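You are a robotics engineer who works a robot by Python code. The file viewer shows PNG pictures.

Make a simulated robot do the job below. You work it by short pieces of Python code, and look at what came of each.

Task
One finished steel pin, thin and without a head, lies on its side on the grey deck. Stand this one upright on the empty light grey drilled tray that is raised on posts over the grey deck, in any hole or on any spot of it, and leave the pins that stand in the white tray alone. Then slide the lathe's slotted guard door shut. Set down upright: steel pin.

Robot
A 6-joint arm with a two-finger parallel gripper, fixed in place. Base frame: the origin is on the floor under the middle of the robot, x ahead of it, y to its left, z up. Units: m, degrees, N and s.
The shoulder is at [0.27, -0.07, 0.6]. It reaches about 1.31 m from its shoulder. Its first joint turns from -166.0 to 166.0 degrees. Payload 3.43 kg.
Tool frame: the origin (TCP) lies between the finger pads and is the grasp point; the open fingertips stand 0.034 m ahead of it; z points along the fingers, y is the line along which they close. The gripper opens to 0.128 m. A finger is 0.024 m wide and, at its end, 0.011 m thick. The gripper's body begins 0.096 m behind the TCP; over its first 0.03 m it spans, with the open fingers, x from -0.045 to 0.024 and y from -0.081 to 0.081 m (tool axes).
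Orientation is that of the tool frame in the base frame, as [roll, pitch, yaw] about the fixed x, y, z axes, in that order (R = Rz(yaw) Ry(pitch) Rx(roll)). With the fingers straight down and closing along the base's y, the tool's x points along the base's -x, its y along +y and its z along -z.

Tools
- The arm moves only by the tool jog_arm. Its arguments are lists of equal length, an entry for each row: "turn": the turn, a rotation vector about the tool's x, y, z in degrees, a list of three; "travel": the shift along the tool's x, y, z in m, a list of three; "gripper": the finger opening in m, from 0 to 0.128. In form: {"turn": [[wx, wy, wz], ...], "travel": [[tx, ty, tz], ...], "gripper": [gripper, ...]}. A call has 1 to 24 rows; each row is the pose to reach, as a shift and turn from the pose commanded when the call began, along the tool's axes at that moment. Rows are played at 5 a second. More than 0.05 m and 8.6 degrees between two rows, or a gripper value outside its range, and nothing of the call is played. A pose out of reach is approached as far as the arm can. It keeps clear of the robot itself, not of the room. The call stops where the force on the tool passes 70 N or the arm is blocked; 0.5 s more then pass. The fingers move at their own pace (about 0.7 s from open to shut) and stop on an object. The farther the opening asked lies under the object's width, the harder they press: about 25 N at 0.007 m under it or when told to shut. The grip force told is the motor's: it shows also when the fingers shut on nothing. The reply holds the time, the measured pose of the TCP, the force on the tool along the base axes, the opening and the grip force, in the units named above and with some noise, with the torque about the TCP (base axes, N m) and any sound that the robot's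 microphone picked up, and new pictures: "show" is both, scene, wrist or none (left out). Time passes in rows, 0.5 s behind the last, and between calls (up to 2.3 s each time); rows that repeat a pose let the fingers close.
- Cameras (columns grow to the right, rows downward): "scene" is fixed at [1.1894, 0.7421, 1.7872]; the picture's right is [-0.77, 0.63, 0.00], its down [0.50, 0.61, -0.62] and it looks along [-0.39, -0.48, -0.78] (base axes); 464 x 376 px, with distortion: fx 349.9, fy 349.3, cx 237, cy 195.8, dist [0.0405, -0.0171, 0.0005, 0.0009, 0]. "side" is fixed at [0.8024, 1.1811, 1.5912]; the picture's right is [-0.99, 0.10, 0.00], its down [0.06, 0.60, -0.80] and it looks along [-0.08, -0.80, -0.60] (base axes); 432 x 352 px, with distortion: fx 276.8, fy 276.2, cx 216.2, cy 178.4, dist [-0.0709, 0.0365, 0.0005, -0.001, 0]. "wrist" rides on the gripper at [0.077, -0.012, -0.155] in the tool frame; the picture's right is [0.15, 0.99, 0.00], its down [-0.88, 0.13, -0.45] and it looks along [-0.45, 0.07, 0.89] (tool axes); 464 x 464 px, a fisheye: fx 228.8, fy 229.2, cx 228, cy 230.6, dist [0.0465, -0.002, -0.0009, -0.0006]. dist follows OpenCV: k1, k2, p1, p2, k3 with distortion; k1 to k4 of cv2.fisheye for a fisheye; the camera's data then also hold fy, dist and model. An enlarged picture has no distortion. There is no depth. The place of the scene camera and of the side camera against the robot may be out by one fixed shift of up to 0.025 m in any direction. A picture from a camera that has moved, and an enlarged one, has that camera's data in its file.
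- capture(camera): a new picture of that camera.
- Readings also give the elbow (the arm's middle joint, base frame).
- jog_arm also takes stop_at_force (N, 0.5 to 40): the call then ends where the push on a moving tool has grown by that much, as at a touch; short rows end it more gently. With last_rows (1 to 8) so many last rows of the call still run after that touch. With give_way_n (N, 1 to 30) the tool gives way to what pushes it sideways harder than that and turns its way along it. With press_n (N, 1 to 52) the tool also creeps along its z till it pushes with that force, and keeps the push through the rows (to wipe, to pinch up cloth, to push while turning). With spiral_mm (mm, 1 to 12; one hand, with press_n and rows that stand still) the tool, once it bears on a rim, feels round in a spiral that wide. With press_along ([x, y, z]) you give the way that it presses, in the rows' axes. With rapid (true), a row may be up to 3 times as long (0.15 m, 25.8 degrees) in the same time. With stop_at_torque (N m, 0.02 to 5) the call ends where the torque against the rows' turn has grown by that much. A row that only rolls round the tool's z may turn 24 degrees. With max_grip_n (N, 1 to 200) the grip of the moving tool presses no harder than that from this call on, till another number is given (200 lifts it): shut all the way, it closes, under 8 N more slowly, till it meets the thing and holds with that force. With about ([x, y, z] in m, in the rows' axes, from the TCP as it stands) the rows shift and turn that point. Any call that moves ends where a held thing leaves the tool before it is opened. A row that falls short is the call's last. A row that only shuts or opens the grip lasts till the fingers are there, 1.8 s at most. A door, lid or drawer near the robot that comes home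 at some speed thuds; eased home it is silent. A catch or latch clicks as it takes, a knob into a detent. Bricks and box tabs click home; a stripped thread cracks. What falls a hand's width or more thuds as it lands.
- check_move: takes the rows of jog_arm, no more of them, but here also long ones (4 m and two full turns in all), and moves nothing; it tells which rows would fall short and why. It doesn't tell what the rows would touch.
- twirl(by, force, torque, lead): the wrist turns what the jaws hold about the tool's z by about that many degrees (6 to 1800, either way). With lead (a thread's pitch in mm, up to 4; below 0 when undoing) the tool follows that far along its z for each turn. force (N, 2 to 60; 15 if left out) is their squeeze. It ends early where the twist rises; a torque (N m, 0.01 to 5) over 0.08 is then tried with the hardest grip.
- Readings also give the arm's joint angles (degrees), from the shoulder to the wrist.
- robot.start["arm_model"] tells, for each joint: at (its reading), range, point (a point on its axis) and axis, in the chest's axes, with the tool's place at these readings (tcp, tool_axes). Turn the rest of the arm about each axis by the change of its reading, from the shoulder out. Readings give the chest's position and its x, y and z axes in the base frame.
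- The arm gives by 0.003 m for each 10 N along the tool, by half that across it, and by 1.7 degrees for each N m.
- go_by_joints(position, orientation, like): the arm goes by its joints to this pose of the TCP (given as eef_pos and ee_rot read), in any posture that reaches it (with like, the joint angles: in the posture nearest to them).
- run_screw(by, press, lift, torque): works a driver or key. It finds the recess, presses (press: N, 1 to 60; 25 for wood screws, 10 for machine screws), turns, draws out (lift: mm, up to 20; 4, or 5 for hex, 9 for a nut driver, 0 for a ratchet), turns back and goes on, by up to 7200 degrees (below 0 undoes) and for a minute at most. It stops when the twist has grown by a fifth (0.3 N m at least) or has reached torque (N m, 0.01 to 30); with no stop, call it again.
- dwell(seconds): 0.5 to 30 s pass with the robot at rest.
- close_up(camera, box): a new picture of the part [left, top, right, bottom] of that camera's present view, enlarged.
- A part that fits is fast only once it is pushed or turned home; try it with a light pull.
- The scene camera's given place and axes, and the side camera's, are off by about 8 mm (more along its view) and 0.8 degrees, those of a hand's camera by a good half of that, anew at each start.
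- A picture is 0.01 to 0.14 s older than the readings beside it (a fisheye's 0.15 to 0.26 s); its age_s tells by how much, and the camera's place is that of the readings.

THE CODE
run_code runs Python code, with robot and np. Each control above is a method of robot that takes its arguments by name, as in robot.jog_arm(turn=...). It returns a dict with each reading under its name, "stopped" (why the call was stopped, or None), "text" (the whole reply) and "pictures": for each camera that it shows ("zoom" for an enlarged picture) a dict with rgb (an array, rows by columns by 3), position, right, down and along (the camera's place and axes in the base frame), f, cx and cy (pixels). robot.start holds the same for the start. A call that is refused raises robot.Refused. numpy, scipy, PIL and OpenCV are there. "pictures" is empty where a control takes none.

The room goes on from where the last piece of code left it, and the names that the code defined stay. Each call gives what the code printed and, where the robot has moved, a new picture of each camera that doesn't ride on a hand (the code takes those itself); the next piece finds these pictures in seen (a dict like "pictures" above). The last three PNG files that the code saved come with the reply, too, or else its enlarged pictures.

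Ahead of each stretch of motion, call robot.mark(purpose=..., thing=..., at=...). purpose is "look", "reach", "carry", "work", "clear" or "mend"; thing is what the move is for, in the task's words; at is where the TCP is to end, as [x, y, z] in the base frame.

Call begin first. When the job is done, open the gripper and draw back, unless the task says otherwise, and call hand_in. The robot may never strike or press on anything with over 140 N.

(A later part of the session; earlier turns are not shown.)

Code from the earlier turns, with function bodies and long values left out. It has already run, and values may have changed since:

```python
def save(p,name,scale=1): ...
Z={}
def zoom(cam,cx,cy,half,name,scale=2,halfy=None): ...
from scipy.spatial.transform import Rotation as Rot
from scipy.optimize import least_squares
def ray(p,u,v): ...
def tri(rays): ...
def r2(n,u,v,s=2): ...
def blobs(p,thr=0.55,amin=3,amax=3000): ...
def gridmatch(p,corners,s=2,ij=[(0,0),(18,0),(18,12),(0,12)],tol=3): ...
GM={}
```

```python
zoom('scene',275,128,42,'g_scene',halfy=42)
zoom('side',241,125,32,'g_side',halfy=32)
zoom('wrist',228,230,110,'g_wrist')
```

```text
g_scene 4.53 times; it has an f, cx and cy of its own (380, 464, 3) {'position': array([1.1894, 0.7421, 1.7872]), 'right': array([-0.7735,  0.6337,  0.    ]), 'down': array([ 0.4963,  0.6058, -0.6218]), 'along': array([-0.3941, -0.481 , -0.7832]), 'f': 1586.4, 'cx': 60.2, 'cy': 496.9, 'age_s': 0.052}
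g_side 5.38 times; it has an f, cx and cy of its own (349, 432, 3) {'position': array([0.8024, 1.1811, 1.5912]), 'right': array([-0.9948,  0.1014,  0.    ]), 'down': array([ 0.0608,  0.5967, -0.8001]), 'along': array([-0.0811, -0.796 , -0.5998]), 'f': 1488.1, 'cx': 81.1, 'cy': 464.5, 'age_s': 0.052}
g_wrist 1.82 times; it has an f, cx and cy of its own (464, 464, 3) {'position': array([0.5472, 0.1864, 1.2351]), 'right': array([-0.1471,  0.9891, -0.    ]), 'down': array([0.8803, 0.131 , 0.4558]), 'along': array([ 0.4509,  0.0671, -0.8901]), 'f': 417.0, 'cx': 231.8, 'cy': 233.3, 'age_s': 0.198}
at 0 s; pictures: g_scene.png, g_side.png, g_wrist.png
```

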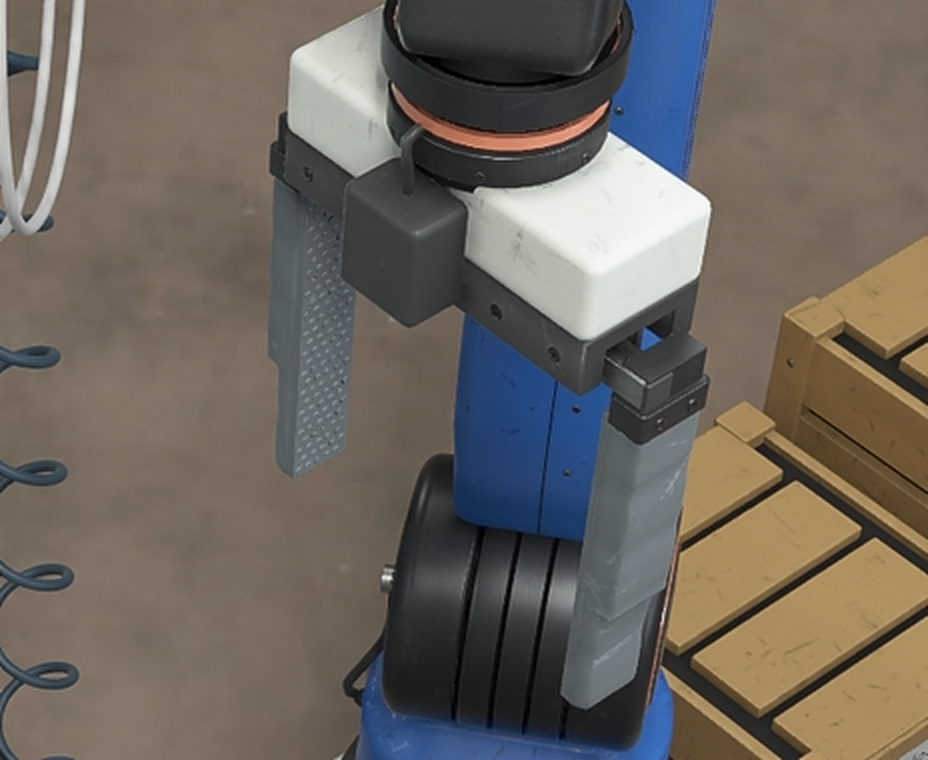

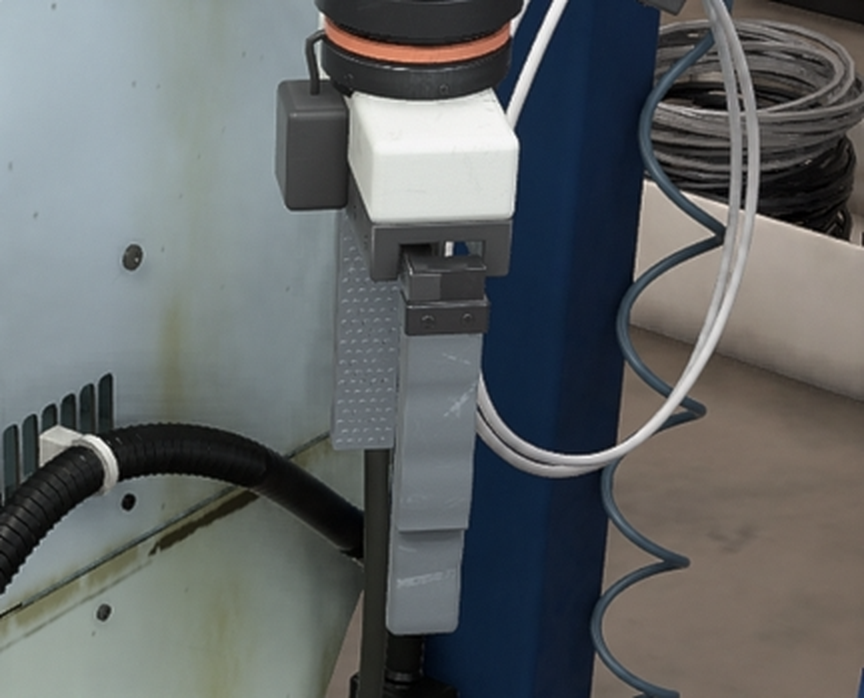

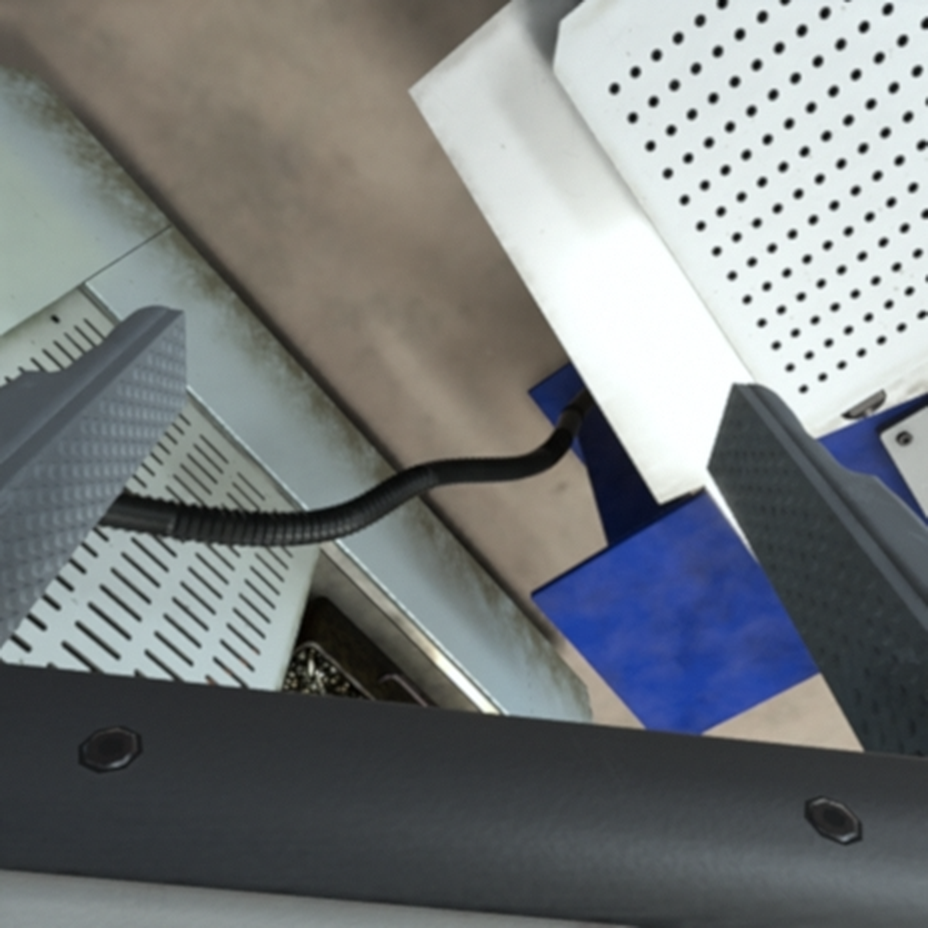

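```python
def camR(p):
    R=np.array([p['right'],p['down'],p['along']],float).T
    U,_,Vt=np.linalg.svd(R); return U@Vt
def camof(n): return 'scene' if 'scene' in n else 'side' if 'side' in n else 'wrist'
def pose(r): return np.array(r['eef_pos'],float),Rot.from_euler('xyz',r['ee_rot'],degrees=True).as_matrix()
OBS=[]  # (pic, point, u, v, sigma)
def ob(pt,sig=0.7,s=2,**kw):
    for n,(u,v) in kw.items(): OBS.append((n,pt,(u+.5)/s-.5,(v+.5)/s-.5,sig))
ob('pinA',1.5,p_scene=(418,425),p_side=(372,337),p_wrist=(309,647))
ob('pinB',1.5,p_scene=(594,431),p_side=(524,413),p_wrist=(449,546))
ob('bolt',p_scene=(408,203),p_side=(484,180),p_wrist=(291,432))
ob('dcorner',p_scene=(537,126),p_side=(672,206),p_wrist=(373,211))
ob('dhole',p_scene=(364,714),p_side=(145,499),t_wrist=(661,436))
ob('dscrew',d_side3=(759,91),d_scene3=(608,75),d_wrist=(199,516))
ob('pscrew',d_side3=(813,125),d_scene3=(651,78),d_wrist=(203,457))
ob('dscrewL',d_side4=(653,226),d_scene4=(570,90),d_wrist=(577,253))
ob('dscrewM',d_scene3=(714,497),d_wrist=(481,321))
ob('dscrewT',d_scene5=(518,211),d_side2=(628,59))
ob('doorBL',1.0,d_side4=(274,587),d_scene4=(454,664))
ob('frameBR',1.0,d_side4=(677,306),d_scene4=(597,143),d_wrist=(603,227))
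ob('deckc2',d_side4=(643,611),d_wrist=(850,78),t_side=(270,19),g_wrist=(410,91))
ob('hhL',3,d_side3=(364,388),d_scene3=(484,590))
ob('hhR',3,d_side3=(529,312),d_scene3=(538,402))
KNOWN={}
P0,R0=pose(robot.start)
for nm,t in dict(f0a=(.012,-.064,.034),f0b=(-.012,-.064,.034),f0c=(.012,.064,.034),f0d=(-.012,.064,.034)).items(): KNOWN[nm]=P0+R0@np.array(t)
ob('f0a',1.2,g_wrist=(183,310),g_scene=(345,448))
ob('f0b',1.2,g_wrist=(187,390),g_scene=(295,477),g_side=(333,449))
ob('f0c',1.2,g_wrist=(733,383))
ob('f0d',1.2,g_wrist=(707,467))
CAL={c:np.zeros(6) for c in('scene','side','wrist')}
PD={}
def pkey(p): return tuple(np.round(p['position'],3))
STN={}  # picture -> station id (wrist only)
def cpose(n,cal=None,pd=None):
    p=Z[n];c=camof(n);d=(cal or CAL)[c];R=camR(p);o=np.array(p['position'],float)
    o=o+R@d[:3];R=R@Rot.from_rotvec(d[3:]).as_matrix()
    pd=PD if pd is None else pd
    if c=='wrist' and STN.get(n,0) in pd:
        e=pd[STN.get(n,0)];o=o+e[:3];R=Rot.from_rotvec(e[3:]).as_matrix()@R
    return o,R
def proj(n,X,cal=None,pd=None):
    o,R=cpose(n,cal,pd);p=Z[n];q=(np.atleast_2d(X)-o)@R
    return np.c_[p['f']*q[:,0]/q[:,2]+p['cx'],p['f']*q[:,1]/q[:,2]+p['cy']]
def cray(n,u,v,s=2):
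    u=(u+.5)/s-.5;v=(v+.5)/s-.5
    o,R=cpose(n);p=Z[n];d=R@np.array([(u-p['cx'])/p['f'],(v-p['cy'])/p['f'],1]);return o,d/np.linalg.norm(d)
def onz(n,u,v,z,s=2):
    o,d=cray(n,u,v,s);return o+d*(z-o[2])/d[2]
GP=np.array([0.553,0.280,0.722,np.radians(135.6),0.0137,0.019,0,0])
def gridpt(ij,g=None):
    g=GP if g is None else g;ij=np.atleast_2d(ij)
    a=np.array([np.cos(g[3]),np.sin(g[3]),g[6]]);b=np.array([np.sin(g[3]),-np.cos(g[3]),g[7]])
    return g[:3]+ij[:,:1]*g[4]*a+ij[:,1:2]*g[5]*b
PTS={}
def BA(verbose=True):
    global GP,PD
    names=sorted({o[1] for o in OBS if o[1] not in KNOWN})
    for k in names:
        if k not in PTS: PTS[k]=tri([cray(o[0],o[2],o[3],1) for o in OBS if o[1]==k])[0]
    st=sorted({STN.get(n,0) for n in list(GM)+[o[0] for o in OBS] if camof(n)=='wrist'})
    x0=np.r_[CAL['scene'],CAL['side'],CAL['wrist'],GP,np.zeros(6*len(st)),np.ravel([PTS[k] for k in names])]
    def un(x):
        cal=dict(scene=x[:6],side=x[6:12],wrist=x[12:18]);g=x[18:26]
        pd={s:x[26+6*i:32+6*i] for i,s in enumerate(st)}
        pts=dict(zip(names,x[26+6*len(st):].reshape(-1,3)));return cal,g,pd,pts
    def f(x):
        cal,g,pd,pts=un(x);r=[]
        for n,k,u,v,sg in OBS:
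            r+=list((proj(n,KNOWN[k] if k in KNOWN else pts[k],cal,pd)[0]-(u,v))/sg)
        for n,m in GM.items():
            r+=list(((proj(n,gridpt(m[:,:2],g),cal,pd)-m[:,2:4])/0.25).ravel())
        for c in('scene','side'): r+=list(cal[c][:3]/0.015)+list(cal[c][3:]/0.012)
        r+=list(cal['wrist'][:3]/0.004)+list(cal['wrist'][3:]/0.007)+list(g[6:8]/0.002)
        for e in pd.values(): r+=list(e[:3]/0.0003)+list(e[3:]/0.001)
        return np.array(r)
    S=least_squares(f,x0,x_scale=0.001,loss='soft_l1',f_scale=2)
    cal,g,pd,pts=un(S.x);CAL.update(cal);GP=g;PTS.update(pts);PD=pd
    sd=np.sqrt(np.diag(np.linalg.inv(S.jac.T@S.jac)))
    if verbose:
        print('cost',S.cost)
        for c in CAL: print(c,CAL[c][:3],np.degrees(CAL[c][3:]))
        print('grid',GP,np.degrees(GP[3]),GP[4:6]*1000,'sd',sd[18:21]);print(PD)
        for i,k in enumerate(names): print(k,PTS[k],sd[26+6*len(st)+3*i:][:3])
        r=S.fun[:2*len(OBS)].reshape(-1,2)
        print([(o[0],o[1],np.round(e*o[4],1)) for o,e in zip(OBS,r) if np.abs(e).max()>1.5])
        for n,m in GM.items(): print(n,(proj(n,gridpt(m[:,:2]))-m[:,2:4]).std(0))
BA()
for n,m in GM.items():
    o,R=cpose(n);X=gridpt(m[:,:2]);
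    J=[np.abs(np.linalg.det(np.r_[proj(n,x+[.001,0,0])-proj(n,x),proj(n,x+[0,.001,0])-proj(n,x)])) for x in X]
    print(n,'hole dia',np.sqrt(np.mean(m[:,4]/J)*4/np.pi))
```

```text
cost 1115.412068643822
scene [-0.0087 -0.015   0.0173] [-0.4137 -0.4169 -0.111 ]
side [ 0.0009 -0.0109  0.0182] [ 0.0417 -0.3953 -0.2968]
wrist [0.0026 0.0013 0.0049] [-0.1802 -0.2689  0.3151]
grid [ 0.5636  0.2727  0.7353  2.369   0.0133  0.0184 -0.0001 -0.0006] 135.73225933524637 [13.3248 18.4023] sd [0.0008 0.0008 0.0022]
{0: array([ 0.    ,  0.    , -0.    , -0.    , -0.0001, -0.0001])}
bolt [0.3206 0.5143 0.6907] [0.002  0.0024 0.0027]
dcorner [0.269  0.5186 0.6799] [0.0023 0.0026 0.0027]
deckc2 [0.6009 0.1452 0.3929] [0.0018 0.0018 0.0135]
dhole [0.4347 0.5904 0.6805] [0.0019 0.0026 0.0027]
doorBL [1.0935 0.0938 0.3985] [0.003  0.0036 0.0056]
dscrew [ 0.838  -0.1589  0.9546] [0.0017 0.0024 0.0014]
dscrewL [ 0.8376 -0.1596  0.4719] [0.0021 0.0031 0.0042]
dscrewM [ 0.8383 -0.1594  0.6812] [0.0019 0.0028 0.0031]
dscrewT [ 0.8378 -0.16    1.1478] [0.0018 0.0032 0.0017]
frameBR [ 0.8256 -0.1633  0.3904] [0.0023 0.0038 0.0053]
hhL [0.9992 0.0069 0.9112] [0.0027 0.0057 0.005 ]
hhR [ 0.9367 -0.0666  0.9033] [0.0026 0.0064 0.0053]
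pinA [0.3636 0.5523 0.6827] [0.0021 0.0026 0.0028]
pinB [0.3362 0.5797 0.6866] [0.0022 0.0027 0.0028]
pscrew [ 0.8156 -0.1699  0.9319] [0.0017 0.0025 0.0015]
[('d_side4', 'deckc2', array([195.1,  -5.8])), ('t_side', 'deckc2', array([-27.4, 155.5])), ('g_wrist', 'f0a', array([ 1.3, -1.8])), ('g_wrist', 'f0b', array([-0.2,  6.5]))]
t_scene [0.0362 0.0337]
t_side [0.0359 0.0353]
t_wrist [0.0247 0.0236]
t_scene hole dia 6.0329043583498825
t_side hole dia 5.730667259907434
t_wrist hole dia 5.050304278895894
at 0 s; pictures: none, as the robot has not moved
```

```python
OBS[:]=[o for o in OBS if not(o[0]=='d_side4' and o[1]=='deckc2')]
zoom('wrist',148,200,30,'fl_wrist')
zoom('wrist',302,220,30,'fr_wrist')
zoom('wrist',387,80,12,'p2_wrist')
```

```text
fl_wrist 6.64 times; it has an f, cx and cy of its own (464, 464, 3) {'position': array([0.5472, 0.1864, 1.2351]), 'right': array([-0.1471,  0.9891, -0.    ]), 'down': array([0.8803, 0.131 , 0.4558]), 'along': array([ 0.4509,  0.0671, -0.8901]), 'f': 1520.0, 'cx': 800.6, 'cy': 454.2, 'age_s': 0.198}
fr_wrist 6.90 times; it has an f, cx and cy of its own (464, 464, 3) {'position': array([0.5472, 0.1864, 1.2351]), 'right': array([-0.1471,  0.9891, -0.    ]), 'down': array([0.8803, 0.131 , 0.4558]), 'along': array([ 0.4509,  0.0671, -0.8901]), 'f': 1579.4, 'cx': -307.8, 'cy': 310.9, 'age_s': 0.198}
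p2_wrist 7.57 times; it has an f, cx and cy of its own (464, 464, 3) {'position': array([0.5472, 0.1864, 1.2351]), 'right': array([-0.1471,  0.9891, -0.    ]), 'down': array([0.8803, 0.131 , 0.4558]), 'along': array([ 0.4509,  0.0671, -0.8901]), 'f': 1730.9, 'cx': -1446.7, 'cy': 1818.9, 'age_s': 0.198}
at 0 s; pictures: fl_wrist.png, fr_wrist.png, p2_wrist.png
```

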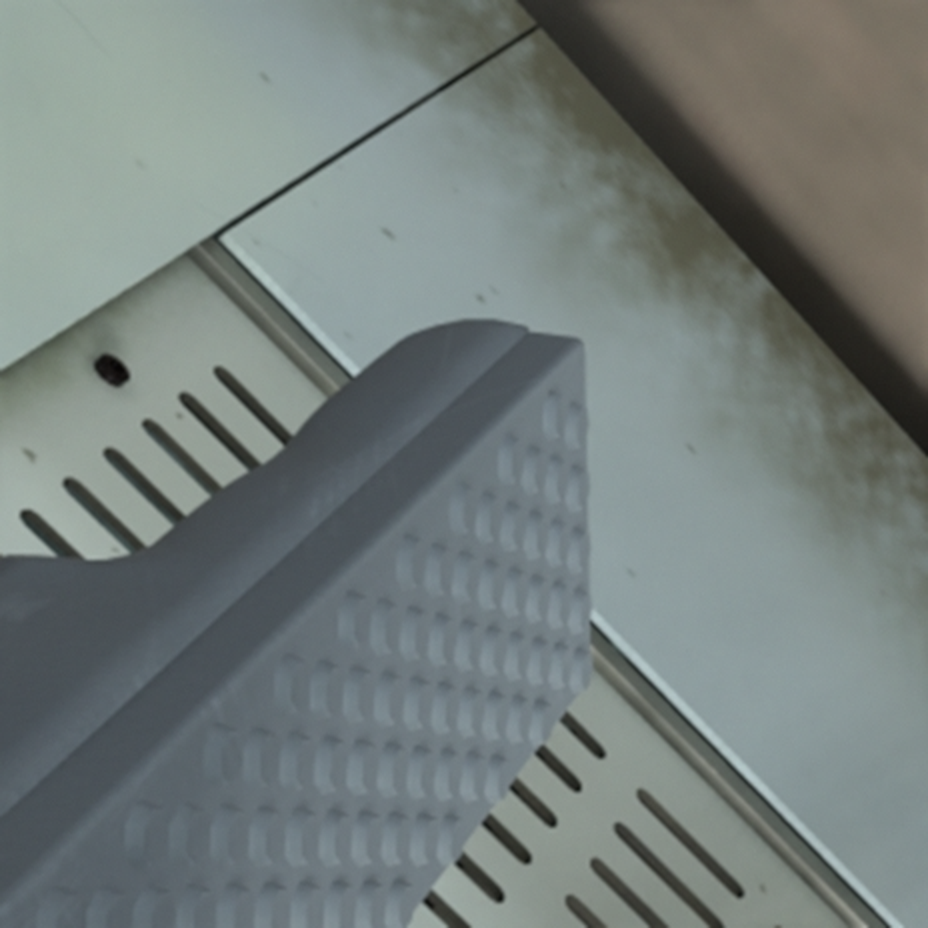

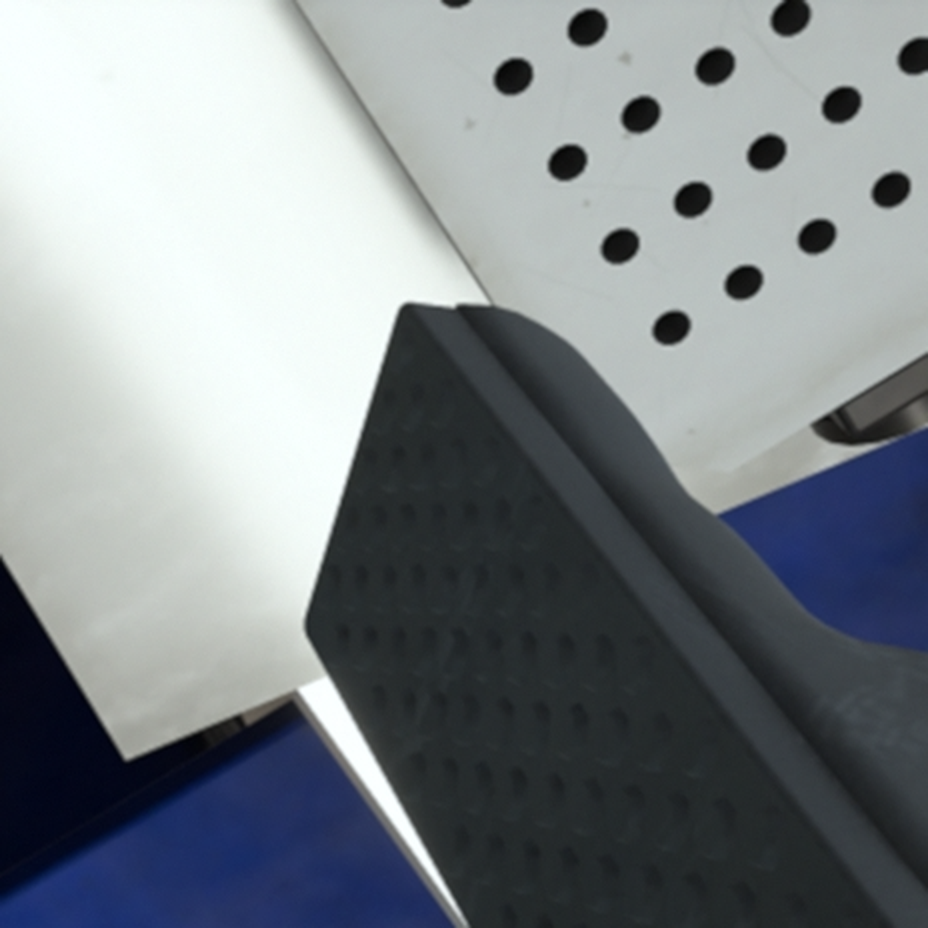

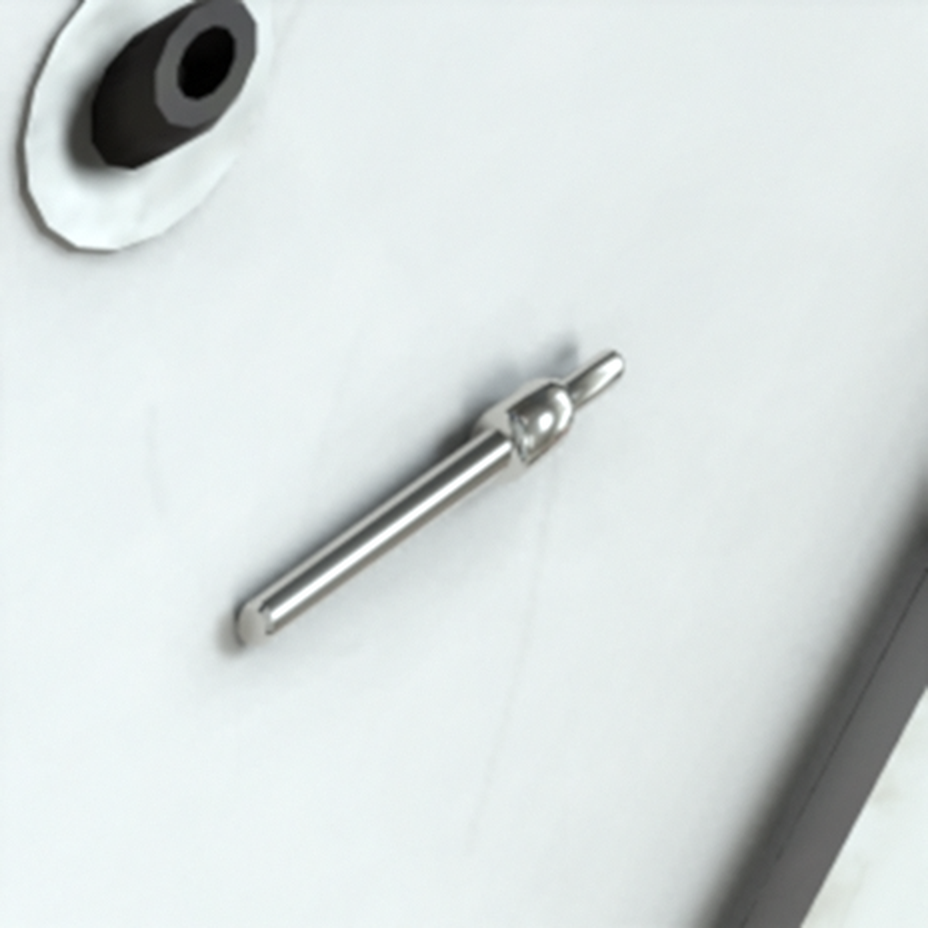

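```python
OBS[:]=[o for o in OBS if not(o[0]=='g_wrist' and o[1].startswith('f0'))]
ob('f0a',3,fl_wrist=(583,338));ob('f0b',3,fl_wrist=(592,688));ob('f0c',3,fr_wrist=(403,300));ob('f0d',3,fr_wrist=(302,630))
ob('pinA',1.5,p2_wrist=(252,625));ob('pinB',2,p2_wrist=(617,360));ob('bolt',1.5,p2_wrist=(207,62))
BA()
zoom('scene',423,253,18,'w_scene');zoom('side',337,289,18,'w_side')
for nm,(a,b) in dict(trayc1=((724,71),(809,248)),trayc2=((768,106),(826,289)),trayc3=((863,696),(565,660)),trayc4=((822,736),(503,664))).items():
    print(nm,tri([cray('t_scene',*a),cray('t_side',*b)]))
zoom('scene',385,110,79,'pole_scene',halfy=105)
```

```text
cost 25.317577381930146
scene [-0.0123 -0.0151  0.0165] [-0.4218 -0.2468  0.0846]
side [-0.0035 -0.0108  0.0172] [ 0.0261 -0.1838 -0.1459]
wrist [0.0028 0.0008 0.005 ] [-0.1893 -0.3704  0.5537]
grid [ 0.5636  0.2731  0.7343  2.3644  0.0133  0.0184  0.0001 -0.0004] 135.47276493297494 [13.3459 18.4323] sd [0.0007 0.0007 0.0019]
{0: array([ 0.    ,  0.    , -0.    , -0.    , -0.0001, -0.0002])}
bolt [0.3212 0.5162 0.6898] [0.0016 0.0018 0.0023]
dcorner [0.2697 0.5207 0.6788] [0.0018 0.002  0.0024]
deckc2 [0.5825 0.1607 0.6814] [0.0009 0.001  0.0025]
dhole [0.4359 0.5919 0.6795] [0.0015 0.002  0.0024]
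doorBL [1.0935 0.0916 0.3968] [0.0026 0.0033 0.0052]
dscrew [ 0.8365 -0.1606  0.9538] [0.0014 0.002  0.0013]
dscrewL [ 0.8361 -0.1611  0.4703] [0.0018 0.0028 0.0037]
dscrewM [ 0.8367 -0.161   0.6799] [0.0016 0.0024 0.0028]
dscrewT [ 0.8362 -0.1617  1.1473] [0.0015 0.0028 0.0017]
frameBR [ 0.8239 -0.1647  0.3887] [0.0021 0.0036 0.0048]
hhL [0.9987 0.0048 0.9104] [0.0024 0.0056 0.005 ]
hhR [ 0.9357 -0.0685  0.9024] [0.0024 0.0063 0.0053]
pinA [0.3646 0.5541 0.6818] [0.0016 0.0019 0.0024]
pinB [0.3371 0.5814 0.6853] [0.0017 0.0021 0.0024]
pscrew [ 0.814  -0.1716  0.931 ] [0.0013 0.002  0.0014]
[]
t_scene [0.0362 0.0336]
t_side [0.0359 0.0354]
t_wrist [0.0244 0.024 ]
w_scene 10.62 times; it has an f, cx and cy of its own (380, 464, 3) {'position': array([1.1894, 0.7421, 1.7872]), 'right': array([-0.7735,  0.6337,  0.    ]), 'down': array([ 0.4963,  0.6058, -0.6218]), 'along': array([-0.3941, -0.481 , -0.7832]), 'f': 3716.1, 'cx': -1719.5, 'cy': -410.9, 'age_s': 0.052}
w_side 9.18 times; it has an f, cx and cy of its own (349, 432, 3) {'position': array([0.8024, 1.1811, 1.5912]), 'right': array([-0.9948,  0.1014,  0.    ]), 'down': array([ 0.0608,  0.5967, -0.8001]), 'along': array([-0.0811, -0.796 , -0.5998]), 'f': 2540.7, 'cx': -919.1, 'cy': -865.5, 'age_s': 0.052}
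trayc1 (array([0.3591, 0.4144, 0.736 ]), [0.0003, 0.0003])
trayc2 (array([0.3572, 0.4367, 0.7318]), [0.0007, 0.0007])
trayc3 (array([0.5398, 0.6233, 0.731 ]), [0.0004, 0.0004])
trayc4 (array([0.5663, 0.624 , 0.7341]), [0.0002, 0.0002])
pole_scene 1.83 times; it has an f, cx and cy of its own (380, 464, 3) {'position': array([1.1894, 0.7421, 1.7872]), 'right': array([-0.7735,  0.6337,  0.    ]), 'down': array([ 0.4963,  0.6058, -0.6218]), 'along': array([-0.3941, -0.481 , -0.7832]), 'f': 639.0, 'cx': 31.1, 'cy': 345.1, 'age_s': 0.052}
at 0 s; pictures: w_scene.png, w_side.png, pole_scene.png
```

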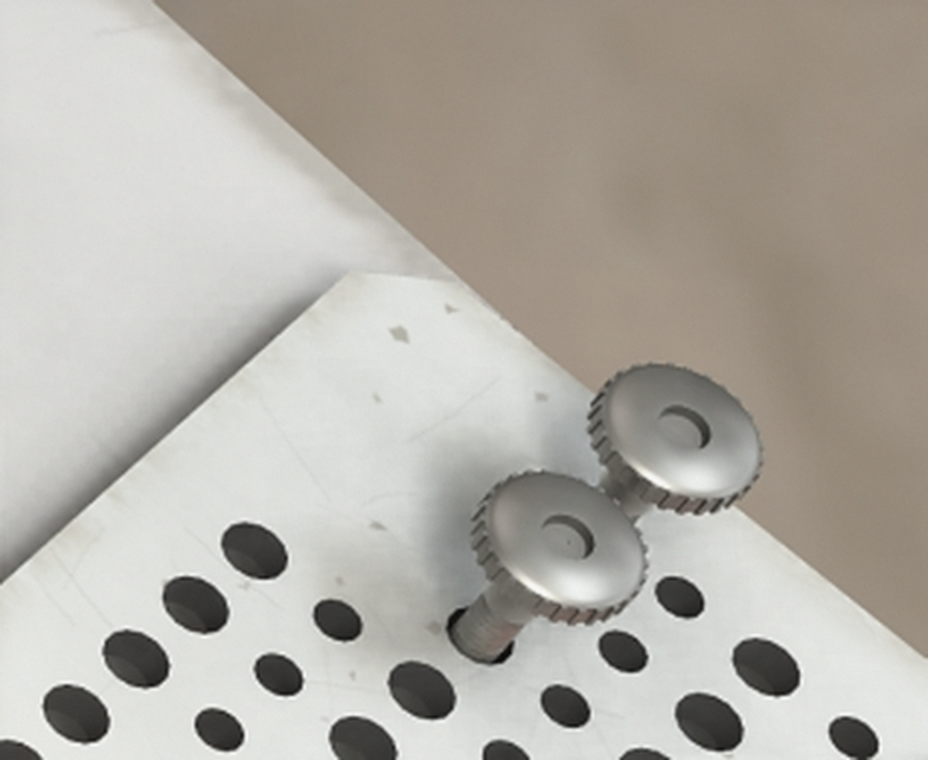

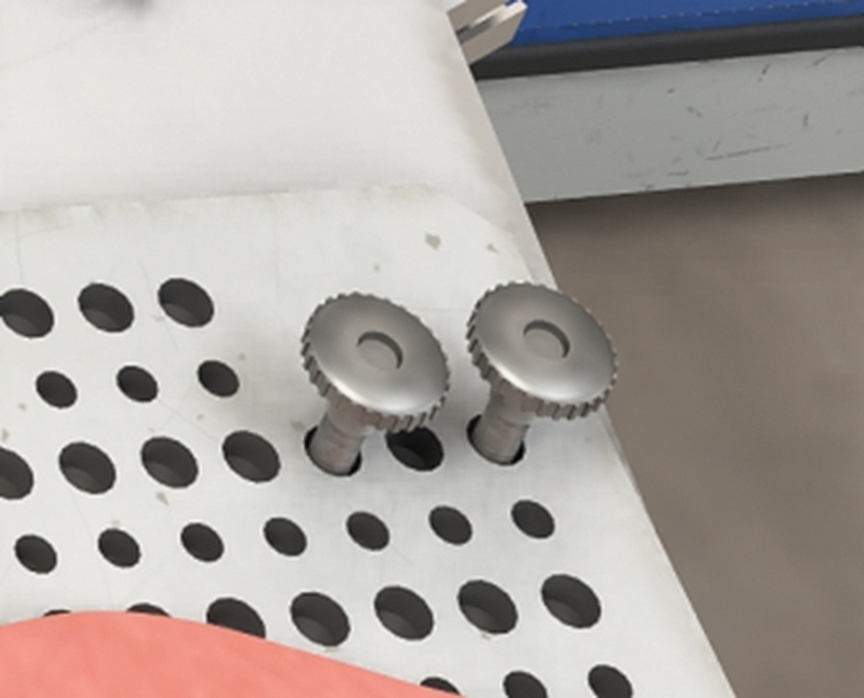

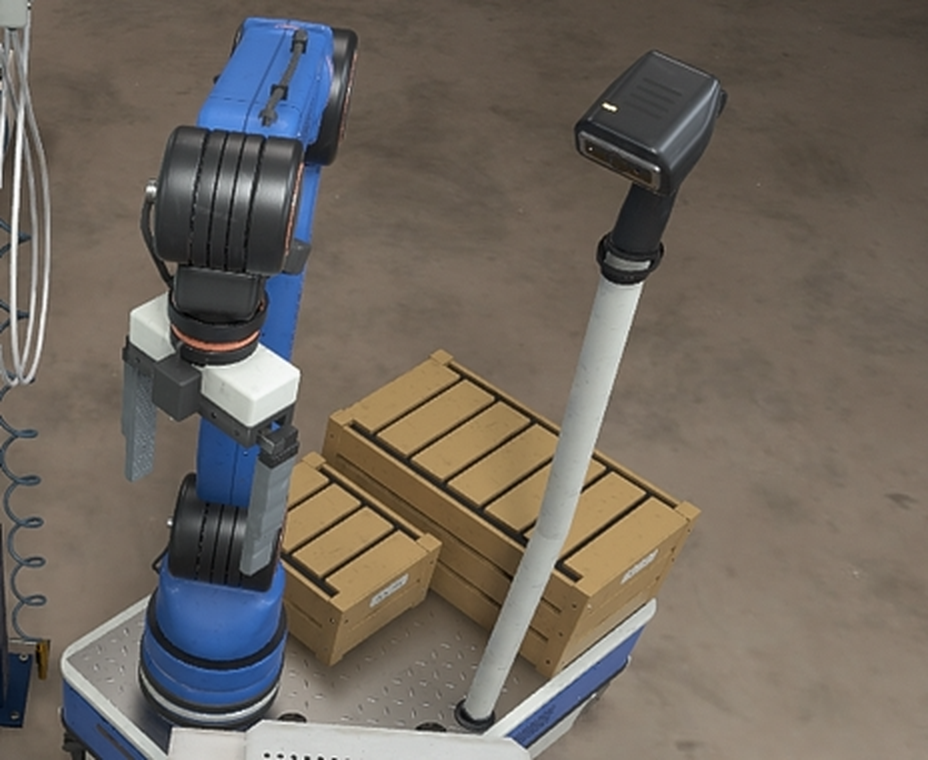

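```python
print('head1',tri([cray('w_scene',567,537),cray('w_side',380,350)]))
print('head2',tri([cray('w_scene',684,427),cray('w_side',546,340)]))
print('whole',tri([cray('w_scene',254,550),cray('w_side',186,302)]))
zoom('side',362,170,65,'pole_side',halfy=100)
AM=robot.start['arm_model'];CH=np.array(robot.start['chest position']);CA=np.array(robot.start['chest axes']).T
JI=[0,1,3,4,5,6]
def fk(q,full=False):
    R=np.eye(3);t=np.zeros(3);pts=[]
    for k,i in enumerate(JI):
        a=np.array(AM['axis'][i]);a/=np.linalg.norm(a);p=np.array(AM['point'][i])
        pts.append(CH+CA@(R@p+t))
        Ri=Rot.from_rotvec(a*np.radians(q[k]-AM['at'][i])).as_matrix()
        t=R@(p-Ri@p)+t;R=R@Ri
    P=CH+CA@(R@np.array(AM['tcp'])+t);RR=CA@R@np.array(AM['tool_axes']).T
    return (P,RR,np.array(pts)) if full else (P,RR)
def ik(P,R,q0):
    def f(q):
        p,r=fk(q);return np.r_[p-P,0.3*Rot.from_matrix(r@R.T).as_rotvec(),1e-6*(q-q0)]
    S=least_squares(f,np.array(q0,float));return S.x,np.linalg.norm(S.fun[:6])
def qof(r): return np.array(r['joint angles'])[JI]
Q0=qof(robot.start);print(fk(Q0))
u=PTS['pinB']-PTS['pinA'];print(np.linalg.norm(u),u/np.linalg.norm(u));u[2]=0;u/=np.linalg.norm(u)
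UP=np.array([0,0,1.])
def Rgrasp(u,al,sg):
    a=np.radians(al);z=-u*np.sin(a)-UP*np.cos(a);x=sg*(u*np.cos(a)-UP*np.sin(a));return np.c_[x,np.cross(z,x),z]
def Rplace(az,al,sg):
    a=np.radians(al);h=np.array([np.cos(np.radians(az)),np.sin(np.radians(az)),0])
    z=-UP*np.sin(a)+h*np.cos(a);x=sg*(UP*np.cos(a)+h*np.sin(a));return np.c_[x,np.cross(z,x),z]
def follow(P1,R1,P2,R2,q,n=10):
    w=Rot.from_matrix(R1.T@R2).as_rotvec();qs=[]
    for t in np.linspace(0,1,n+1)[1:]:
        q,e=ik(P1+(P2-P1)*t,R1@Rot.from_rotvec(w*t).as_matrix(),q);qs.append(q)
    return np.array(qs),np.degrees(np.linalg.norm(w))
C=PTS['pinA']+u*0.029
for sg in(1,-1):
  for al in(30,45):
    Rg=Rgrasp(u,al,sg);Pg=C-Rg@np.array([sg*.01,0,.031])
    qs,an=follow(P0,R0,Pg,Rg,Q0);print(sg,al,'grasp',qs[-1].round(0),round(an))
    for az in(135,90,60):
        Rp=Rplace(az,al,sg);Pp=gridpt([16,9])[0]+UP*.025-Rp@np.array([sg*.01,0,.031])
        q2,an=follow(Pg,Rg,Pp,Rp,qs[-1]);print('   place',az,q2[-1].round(0),round(an),np.abs(q2[:,4]).min().round(0))
```

```text
head1 (array([0.3486, 0.6853, 0.7251]), [0.0001, 0.0001])
head2 (array([0.317 , 0.6862, 0.7251]), [0.0001, 0.0001])
whole (array([0.3633, 0.6535, 0.6913]), [0.0, 0.0])
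pole_side 1.68 times; it has an f, cx and cy of its own (349, 432, 3) {'position': array([0.8024, 1.1811, 1.5912]), 'right': array([-0.9948,  0.1014,  0.    ]), 'down': array([ 0.0608,  0.5967, -0.8001]), 'along': array([-0.0811, -0.796 , -0.5998]), 'f': 466.0, 'cx': 45.4, 'cy': 189.6, 'age_s': 0.052}
(array([0.6252, 0.1982, 1.0821]), array([[-1.    , -0.0015,  0.0025],
       [-0.0015,  1.    , -0.0003],
       [-0.0025, -0.0004, -1.    ]]))
0.03897820259918766 [-0.7064  0.702   0.0901]
1 30 grasp [-92.  25.  91. -20.  87. 142.] 53
   place 135 [-45.  15. 111.  65.  73.  58.] 90 58.0
   place 90 [-55.  -0. 130.  99.  30.  61.] 98 26.0
   place 60 [ -72.   -3.  133. -135.   14.  321.] 112 8.0
1 45 grasp [-95.  30.  87. -28.  99. 144.] 63
   place 135 [-49.  12. 107.  50.  67.  71.] 90 61.0
   place 90 [-58.  -0. 122.  53.  28. 106.] 98 28.0
   place 60 [-70.  -2. 124. -30.  15. 216.] 112 15.0
-1 30 grasp [-92.  25.  91. -20.  87. -38.] 137
   place 135 [ -45.   15.  111.   65.   73. -122.] 90 58.0
   place 90 [ -55.   -0.  130.   99.   30. -119.] 98 26.0
   place 60 [ -72.   -3.  133. -135.   14.  141.] 112 8.0
-1 45 grasp [-95.  30.  87. -28.  99. -36.] 139
   place 135 [ -49.   12.  107.   50.   67. -109.] 90 61.0
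   place 90 [-58.  -0. 122.  53.  28. -74.] 98 28.0
   place 60 [-70.  -2. 124. -30.  15.  36.] 112 15.0
at 0 s; pictures: pole_side.png
```

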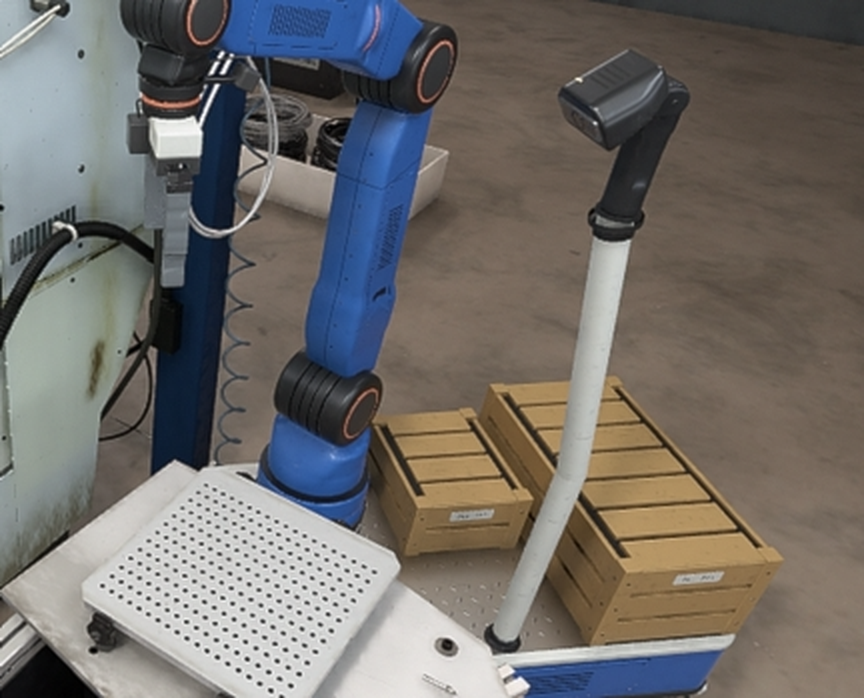

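```python
M={}
for nm,(a,b) in dict(led=((610,106),(578,80)),ring=((630,262),(616,221)),bend=((543,540),(570,478)),foot=((475,714),(502,638)),frontL=((578,128),(561,93)),frontR=((664,172),(608,132)),back=((722,95),(680,97))).items():
    M[nm],e=tri([cray('pole_scene',*a),cray('pole_side',*b)]);print(nm,M[nm],e)
def segd(a,b,c,d):
    t=np.linspace(0,1,40)[:,None];A=a+(b-a)*t;B=c+(d-c)*t
    return np.linalg.norm(A[:,None]-B[None],axis=2).min()
def rel(Pc,Rc,P,R): return list(np.degrees(Rot.from_matrix(Rc.T@R).as_rotvec())),list(Rc.T@(P-Pc))
for al in(30,35,40,45):
    Rg=Rgrasp(u,al,1);Pg=C-Rg@np.array([.01,0,.031]);q=follow(P0,R0,Pg,Rg,Q0)[0][-1]
    _,_,J=fk(q,True)
    print(al,J[1:5].round(3).tolist(),[round(min(segd(J[i],J[i+1],M[a],M[b]) for a,b in[('bend','ring'),('ring','back'),('frontL','frontR')]),3) for i in range(1,5)])
    w,t=rel(P0,R0,Pg,Rg)
    print(robot.check_move(turn=[w],travel=[t],gripper=[0.04])['text'])
```

```text
led [0.1686 0.195  1.2382] [0.0009, 0.0009]
ring [0.0864 0.2255 1.074 ] [0.0024, 0.0024]
bend [-0.0014  0.2134  0.6373] [0.0052, 0.0052]
foot [0.0042 0.2205 0.2779] [0.0004, 0.0004]
frontL [0.1726 0.1758 1.2148] [0.0014, 0.0014]
frontR [0.1553 0.2549 1.2012] [0.0003, 0.0003]
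back [0.0767 0.2424 1.2345] [0.0026, 0.0026]
30 [[0.271, -0.07, 0.6], [0.263, 0.209, 1.102], [0.259, 0.369, 1.075], [0.25, 0.668, 0.931]] [np.float64(0.145), np.float64(0.145), np.float64(0.199), np.float64(0.478)]
every row is in reach
35 [[0.271, -0.07, 0.6], [0.257, 0.225, 1.092], [0.249, 0.385, 1.064], [0.235, 0.683, 0.918]] [np.float64(0.149), np.float64(0.149), np.float64(0.211), np.float64(0.484)]
every row is in reach
40 [[0.271, -0.07, 0.6], [0.251, 0.242, 1.082], [0.24, 0.401, 1.052], [0.221, 0.697, 0.904]] [np.float64(0.153), np.float64(0.153), np.float64(0.225), np.float64(0.49)]
every row is in reach
45 [[0.271, -0.07, 0.6], [0.244, 0.257, 1.071], [0.231, 0.416, 1.04], [0.208, 0.71, 0.888]] [np.float64(0.158), np.float64(0.158), np.float64(0.241), np.float64(0.497)]
every row is in reach
at 0 s; pictures: scene, side
```

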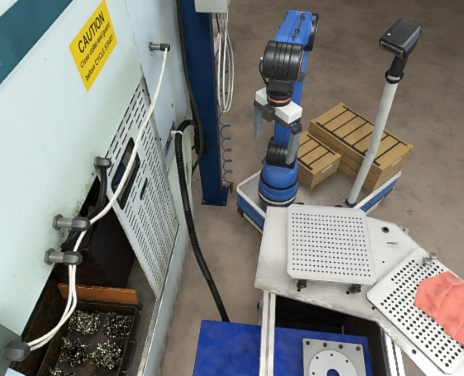

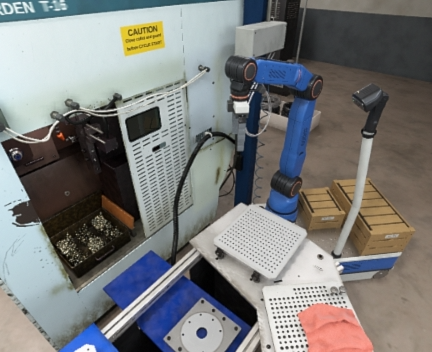

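```python
zoom('side',340,105,52,'e_side',halfy=42)
zoom('scene',398,52,40,'e_scene',halfy=40)
zoom('scene',295,45,40,'e2_scene',halfy=40)
E=np.array(robot.start['elbow']);ax=np.array([-0.6045,0.7966,0])
X,e=tri([cray('pole_side',435,68),(E,ax)]);print(X,e,(X-E)@ax)
o,R=cpose('pole_side');print('r',(113-22)/4/466*((X-o)@R[:,2]))
```

```text
e_side 3.95 times; it has an f, cx and cy of its own (349, 432, 3) {'position': array([0.8024, 1.1811, 1.5912]), 'right': array([-0.9948,  0.1014,  0.    ]), 'down': array([ 0.0608,  0.5967, -0.8001]), 'along': array([-0.0811, -0.796 , -0.5998]), 'f': 1092.3, 'cx': -285.2, 'cy': 472.9, 'age_s': 0.052}
e_scene 4.80 times; it has an f, cx and cy of its own (380, 464, 3) {'position': array([1.1894, 0.7421, 1.7872]), 'right': array([-0.7735,  0.6337,  0.    ]), 'down': array([ 0.4963,  0.6058, -0.6218]), 'along': array([-0.3941, -0.481 , -0.7832]), 'f': 1680.4, 'cx': -530.2, 'cy': 873.0, 'age_s': 0.052}
e2_scene 4.81 times; it has an f, cx and cy of its own (380, 464, 3) {'position': array([1.1894, 0.7421, 1.7872]), 'right': array([-0.7735,  0.6337,  0.    ]), 'down': array([ 0.4963,  0.6058, -0.6218]), 'along': array([-0.3941, -0.481 , -0.7832]), 'f': 1683.9, 'cx': -44.7, 'cy': 910.8, 'age_s': 0.052}
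[ 0.2214 -0.0434  1.1743] [0.0007, 0.0007] 0.05210075514173128
r 0.06118954234155246
at 0 s; pictures: e_side.png, e_scene.png, e2_scene.png
```

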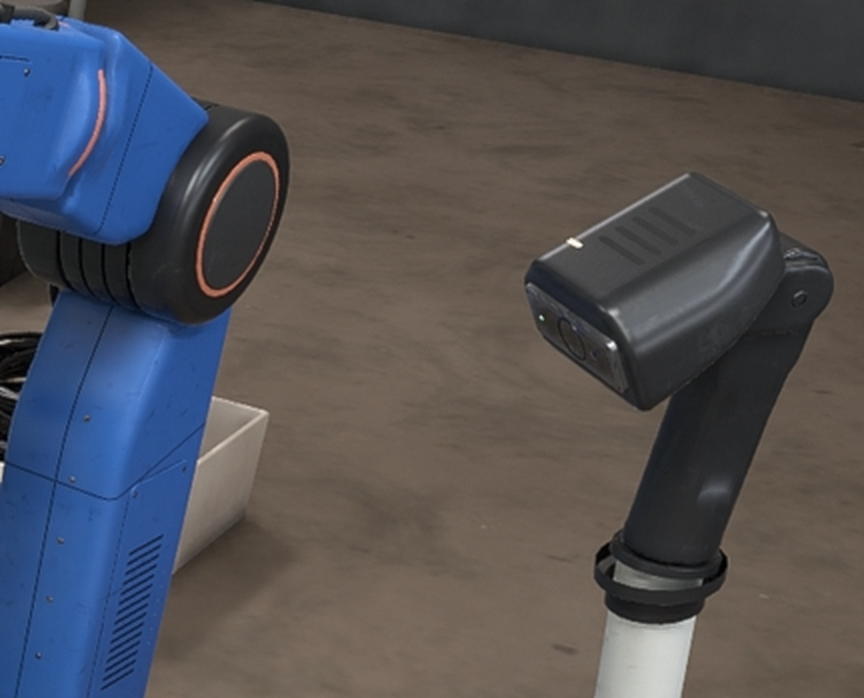

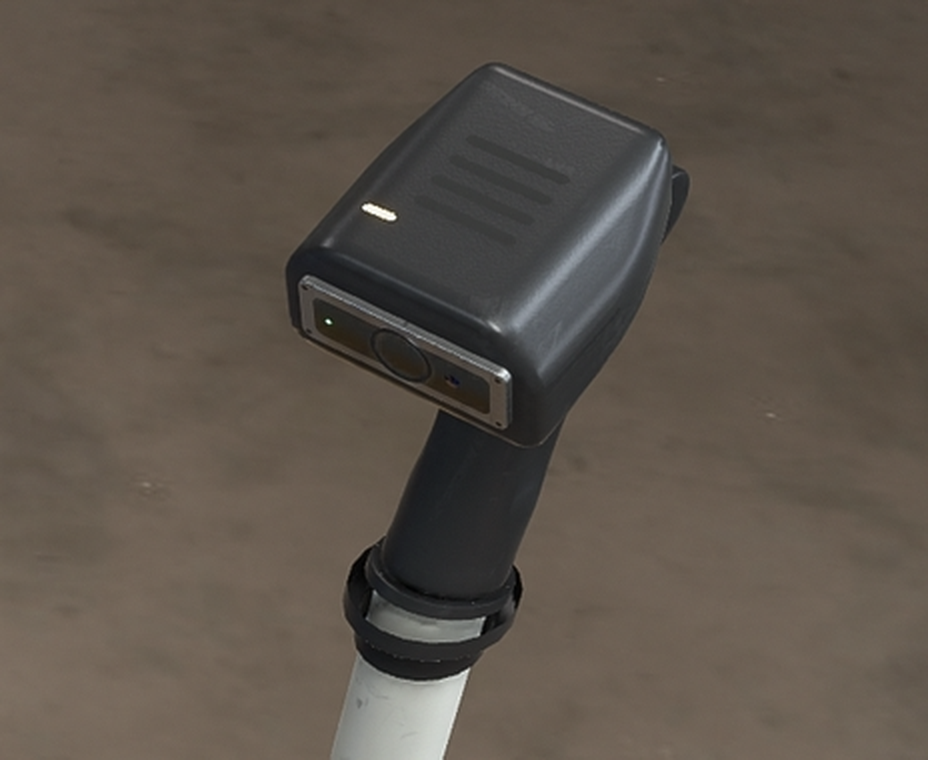

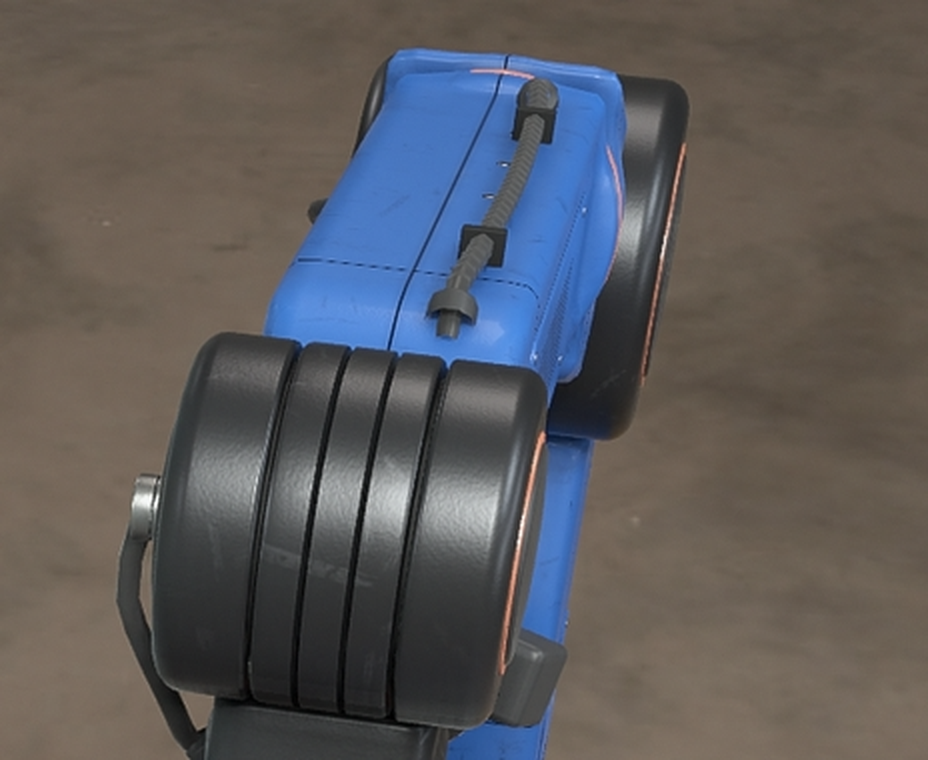

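```python
CMD=[P0.copy(),R0.copy()];GR=[0.128];LOG=[]
def show(r):
    print({k:v for k,v in r.items() if k not in('pictures','text','chest position','chest axes')})
def rows(poses):
    T=[];V=[]
    for P,R in poses:
        w,t=rel(CMD[0],CMD[1],P,R);T.append([float(a) for a in w]);V.append([float(a) for a in t])
    return T,V
def play(poses,g=None,**kw):
    T,V=rows(poses);n=len(poses)
    if g is None: g=GR[0]
    G=[float(g)]*n if np.isscalar(g) else [float(a) for a in g]
    r=robot.jog_arm(turn=T,travel=V,gripper=G,**kw);GR[0]=G[-1];LOG.append(r)
    if r['stopped']: CMD[:]=pose(r);print(r['text'])
    else: CMD[:]=[poses[-1][0].copy(),poses[-1][1].copy()];show(r)
    P,R=pose(r);print('err mm',(P-CMD[0])*1000,'deg',np.degrees(Rot.from_matrix(R@CMD[1].T).as_rotvec()))
    return r
def bez(pts,t):
    pts=[np.array(p,float) for p in pts]
    while len(pts)>1: pts=[a+(b-a)*t for a,b in zip(pts,pts[1:])]
    return pts[0]
def ease(t): return t*t*(3-2*t)
def path(P,R,n,via=(),r0=0,r1=1):
    w=Rot.from_matrix(CMD[1].T@R).as_rotvec();out=[]
    for t in np.linspace(0,1,n+1)[1:]:
        out.append((bez([CMD[0],*via,P],ease(t)),CMD[1]@Rot.from_rotvec(w*ease(np.clip((t-r0)/(r1-r0),0,1))).as_matrix()))
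    return out
def audit(ps,q=None,every=3):
    q=(qof(LOG[-1]) if LOG else Q0) if q is None else q;prev=CMD;ms=mr=0
    for i,(P,R) in enumerate(ps):
        ms=max(ms,np.linalg.norm(P-prev[0]));mr=max(mr,np.degrees(Rot.from_matrix(prev[1].T@R).magnitude()));prev=(P,R)
        q,e=ik(P,R,q)
        if i%every==0 or i==len(ps)-1: J=fk(q,True)[2];print(i,P.round(3),q.round(0),'elb',J[2].round(3),'wr',J[4].round(3))
    T,V=rows(ps);print('max step',ms,mr,robot.check_move(turn=T,travel=V,gripper=[GR[0]]*len(T))['text'])
AL=35;Rg=Rgrasp(u,AL,1);COR=np.array([.012,0,.034])
cor=PTS['pinA']+u*0.0303;cor[2]=0.6795+0.001
Pg=cor-Rg@COR
Ppre=Pg+UP*0.05
ps=path(Ppre,Rg,20,via=[Ppre+np.array([0.06,-0.06,0.2])],r1=0.95)
audit(ps)
```

```text
0 [0.622 0.203 1.079] [-38.  -7.  83.  -0. 103.  38.] elb [ 0.255 -0.083  1.174] wr [0.62  0.203 1.33 ]
3 [0.579 0.263 1.055] [-49.  -7.  86.  -4.  99.  54.] elb [ 0.256 -0.088  1.174] wr [0.563 0.27  1.306]
6 [0.509 0.36  1.009] [-67.  -3.  89. -11.  95.  79.] elb [ 0.275 -0.06   1.174] wr [0.467 0.383 1.255]
9 [0.438 0.456 0.944] [-80.   5.  89. -18.  94. 104.] elb [0.287 0.02  1.167] wr [0.37  0.503 1.181]
12 [0.383 0.527 0.871] [-88.  14.  87. -21.  96. 123.] elb [0.278 0.113 1.144] wr [0.295 0.6   1.095]
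15 [0.351 0.567 0.806] [-92.  21.  86. -23.  97. 135.] elb [0.264 0.181 1.117] wr [0.251 0.66  1.017]
18 [0.337 0.581 0.768] [-93.  25.  85. -23.  96. 140.] elb [0.258 0.211 1.101] wr [0.235 0.683 0.974]
19 [0.336 0.582 0.765] [-93.  25.  86. -23.  96. 141.] elb [0.257 0.212 1.1  ] wr [0.234 0.684 0.971]
max step 0.04631761318138767 4.43659725957303 every row is in reach
at 0 s; pictures: scene, side
```

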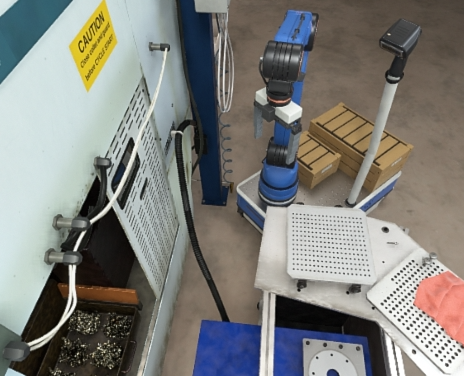

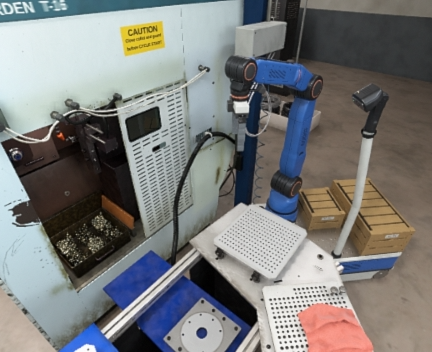

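```python
robot.mark(purpose='reach',thing='steel pin',at=[float(a) for a in Pg])
r=play(ps,g=np.interp(np.arange(20),[0,4,14,19],[0.128,0.128,0.032,0.032]))
w=robot.capture(camera='wrist');save(w['pictures']['wrist'],'c.png',2);show(w)
```

```text
{'stopped': None, 't': 5.0, 'eef_pos': [0.3353, 0.5837, 0.7664], 'ee_rot': [-179.7, 35.0, 135.5], 'force': [0.8, 0.3, 0.1], 'moment': [0.02, -0.01, -0.02], 'grip_width': 0.0317, 'grasp_force': 0.0, 'joint angles': [-92.8, 24.8, 0.0, 85.4, -22.8, 96.7, 140.3], 'elbow': [0.2537, 0.2103, 1.1021], "joints allow a turn about the tool's z of": [30.0, -310.0]}
err mm [-0.9482  1.4464  1.1659] deg [-0.1748  0.1727  0.1504]
{'stopped': None, 'taken': ''}
at 5 s; pictures: scene, side, c.png
```

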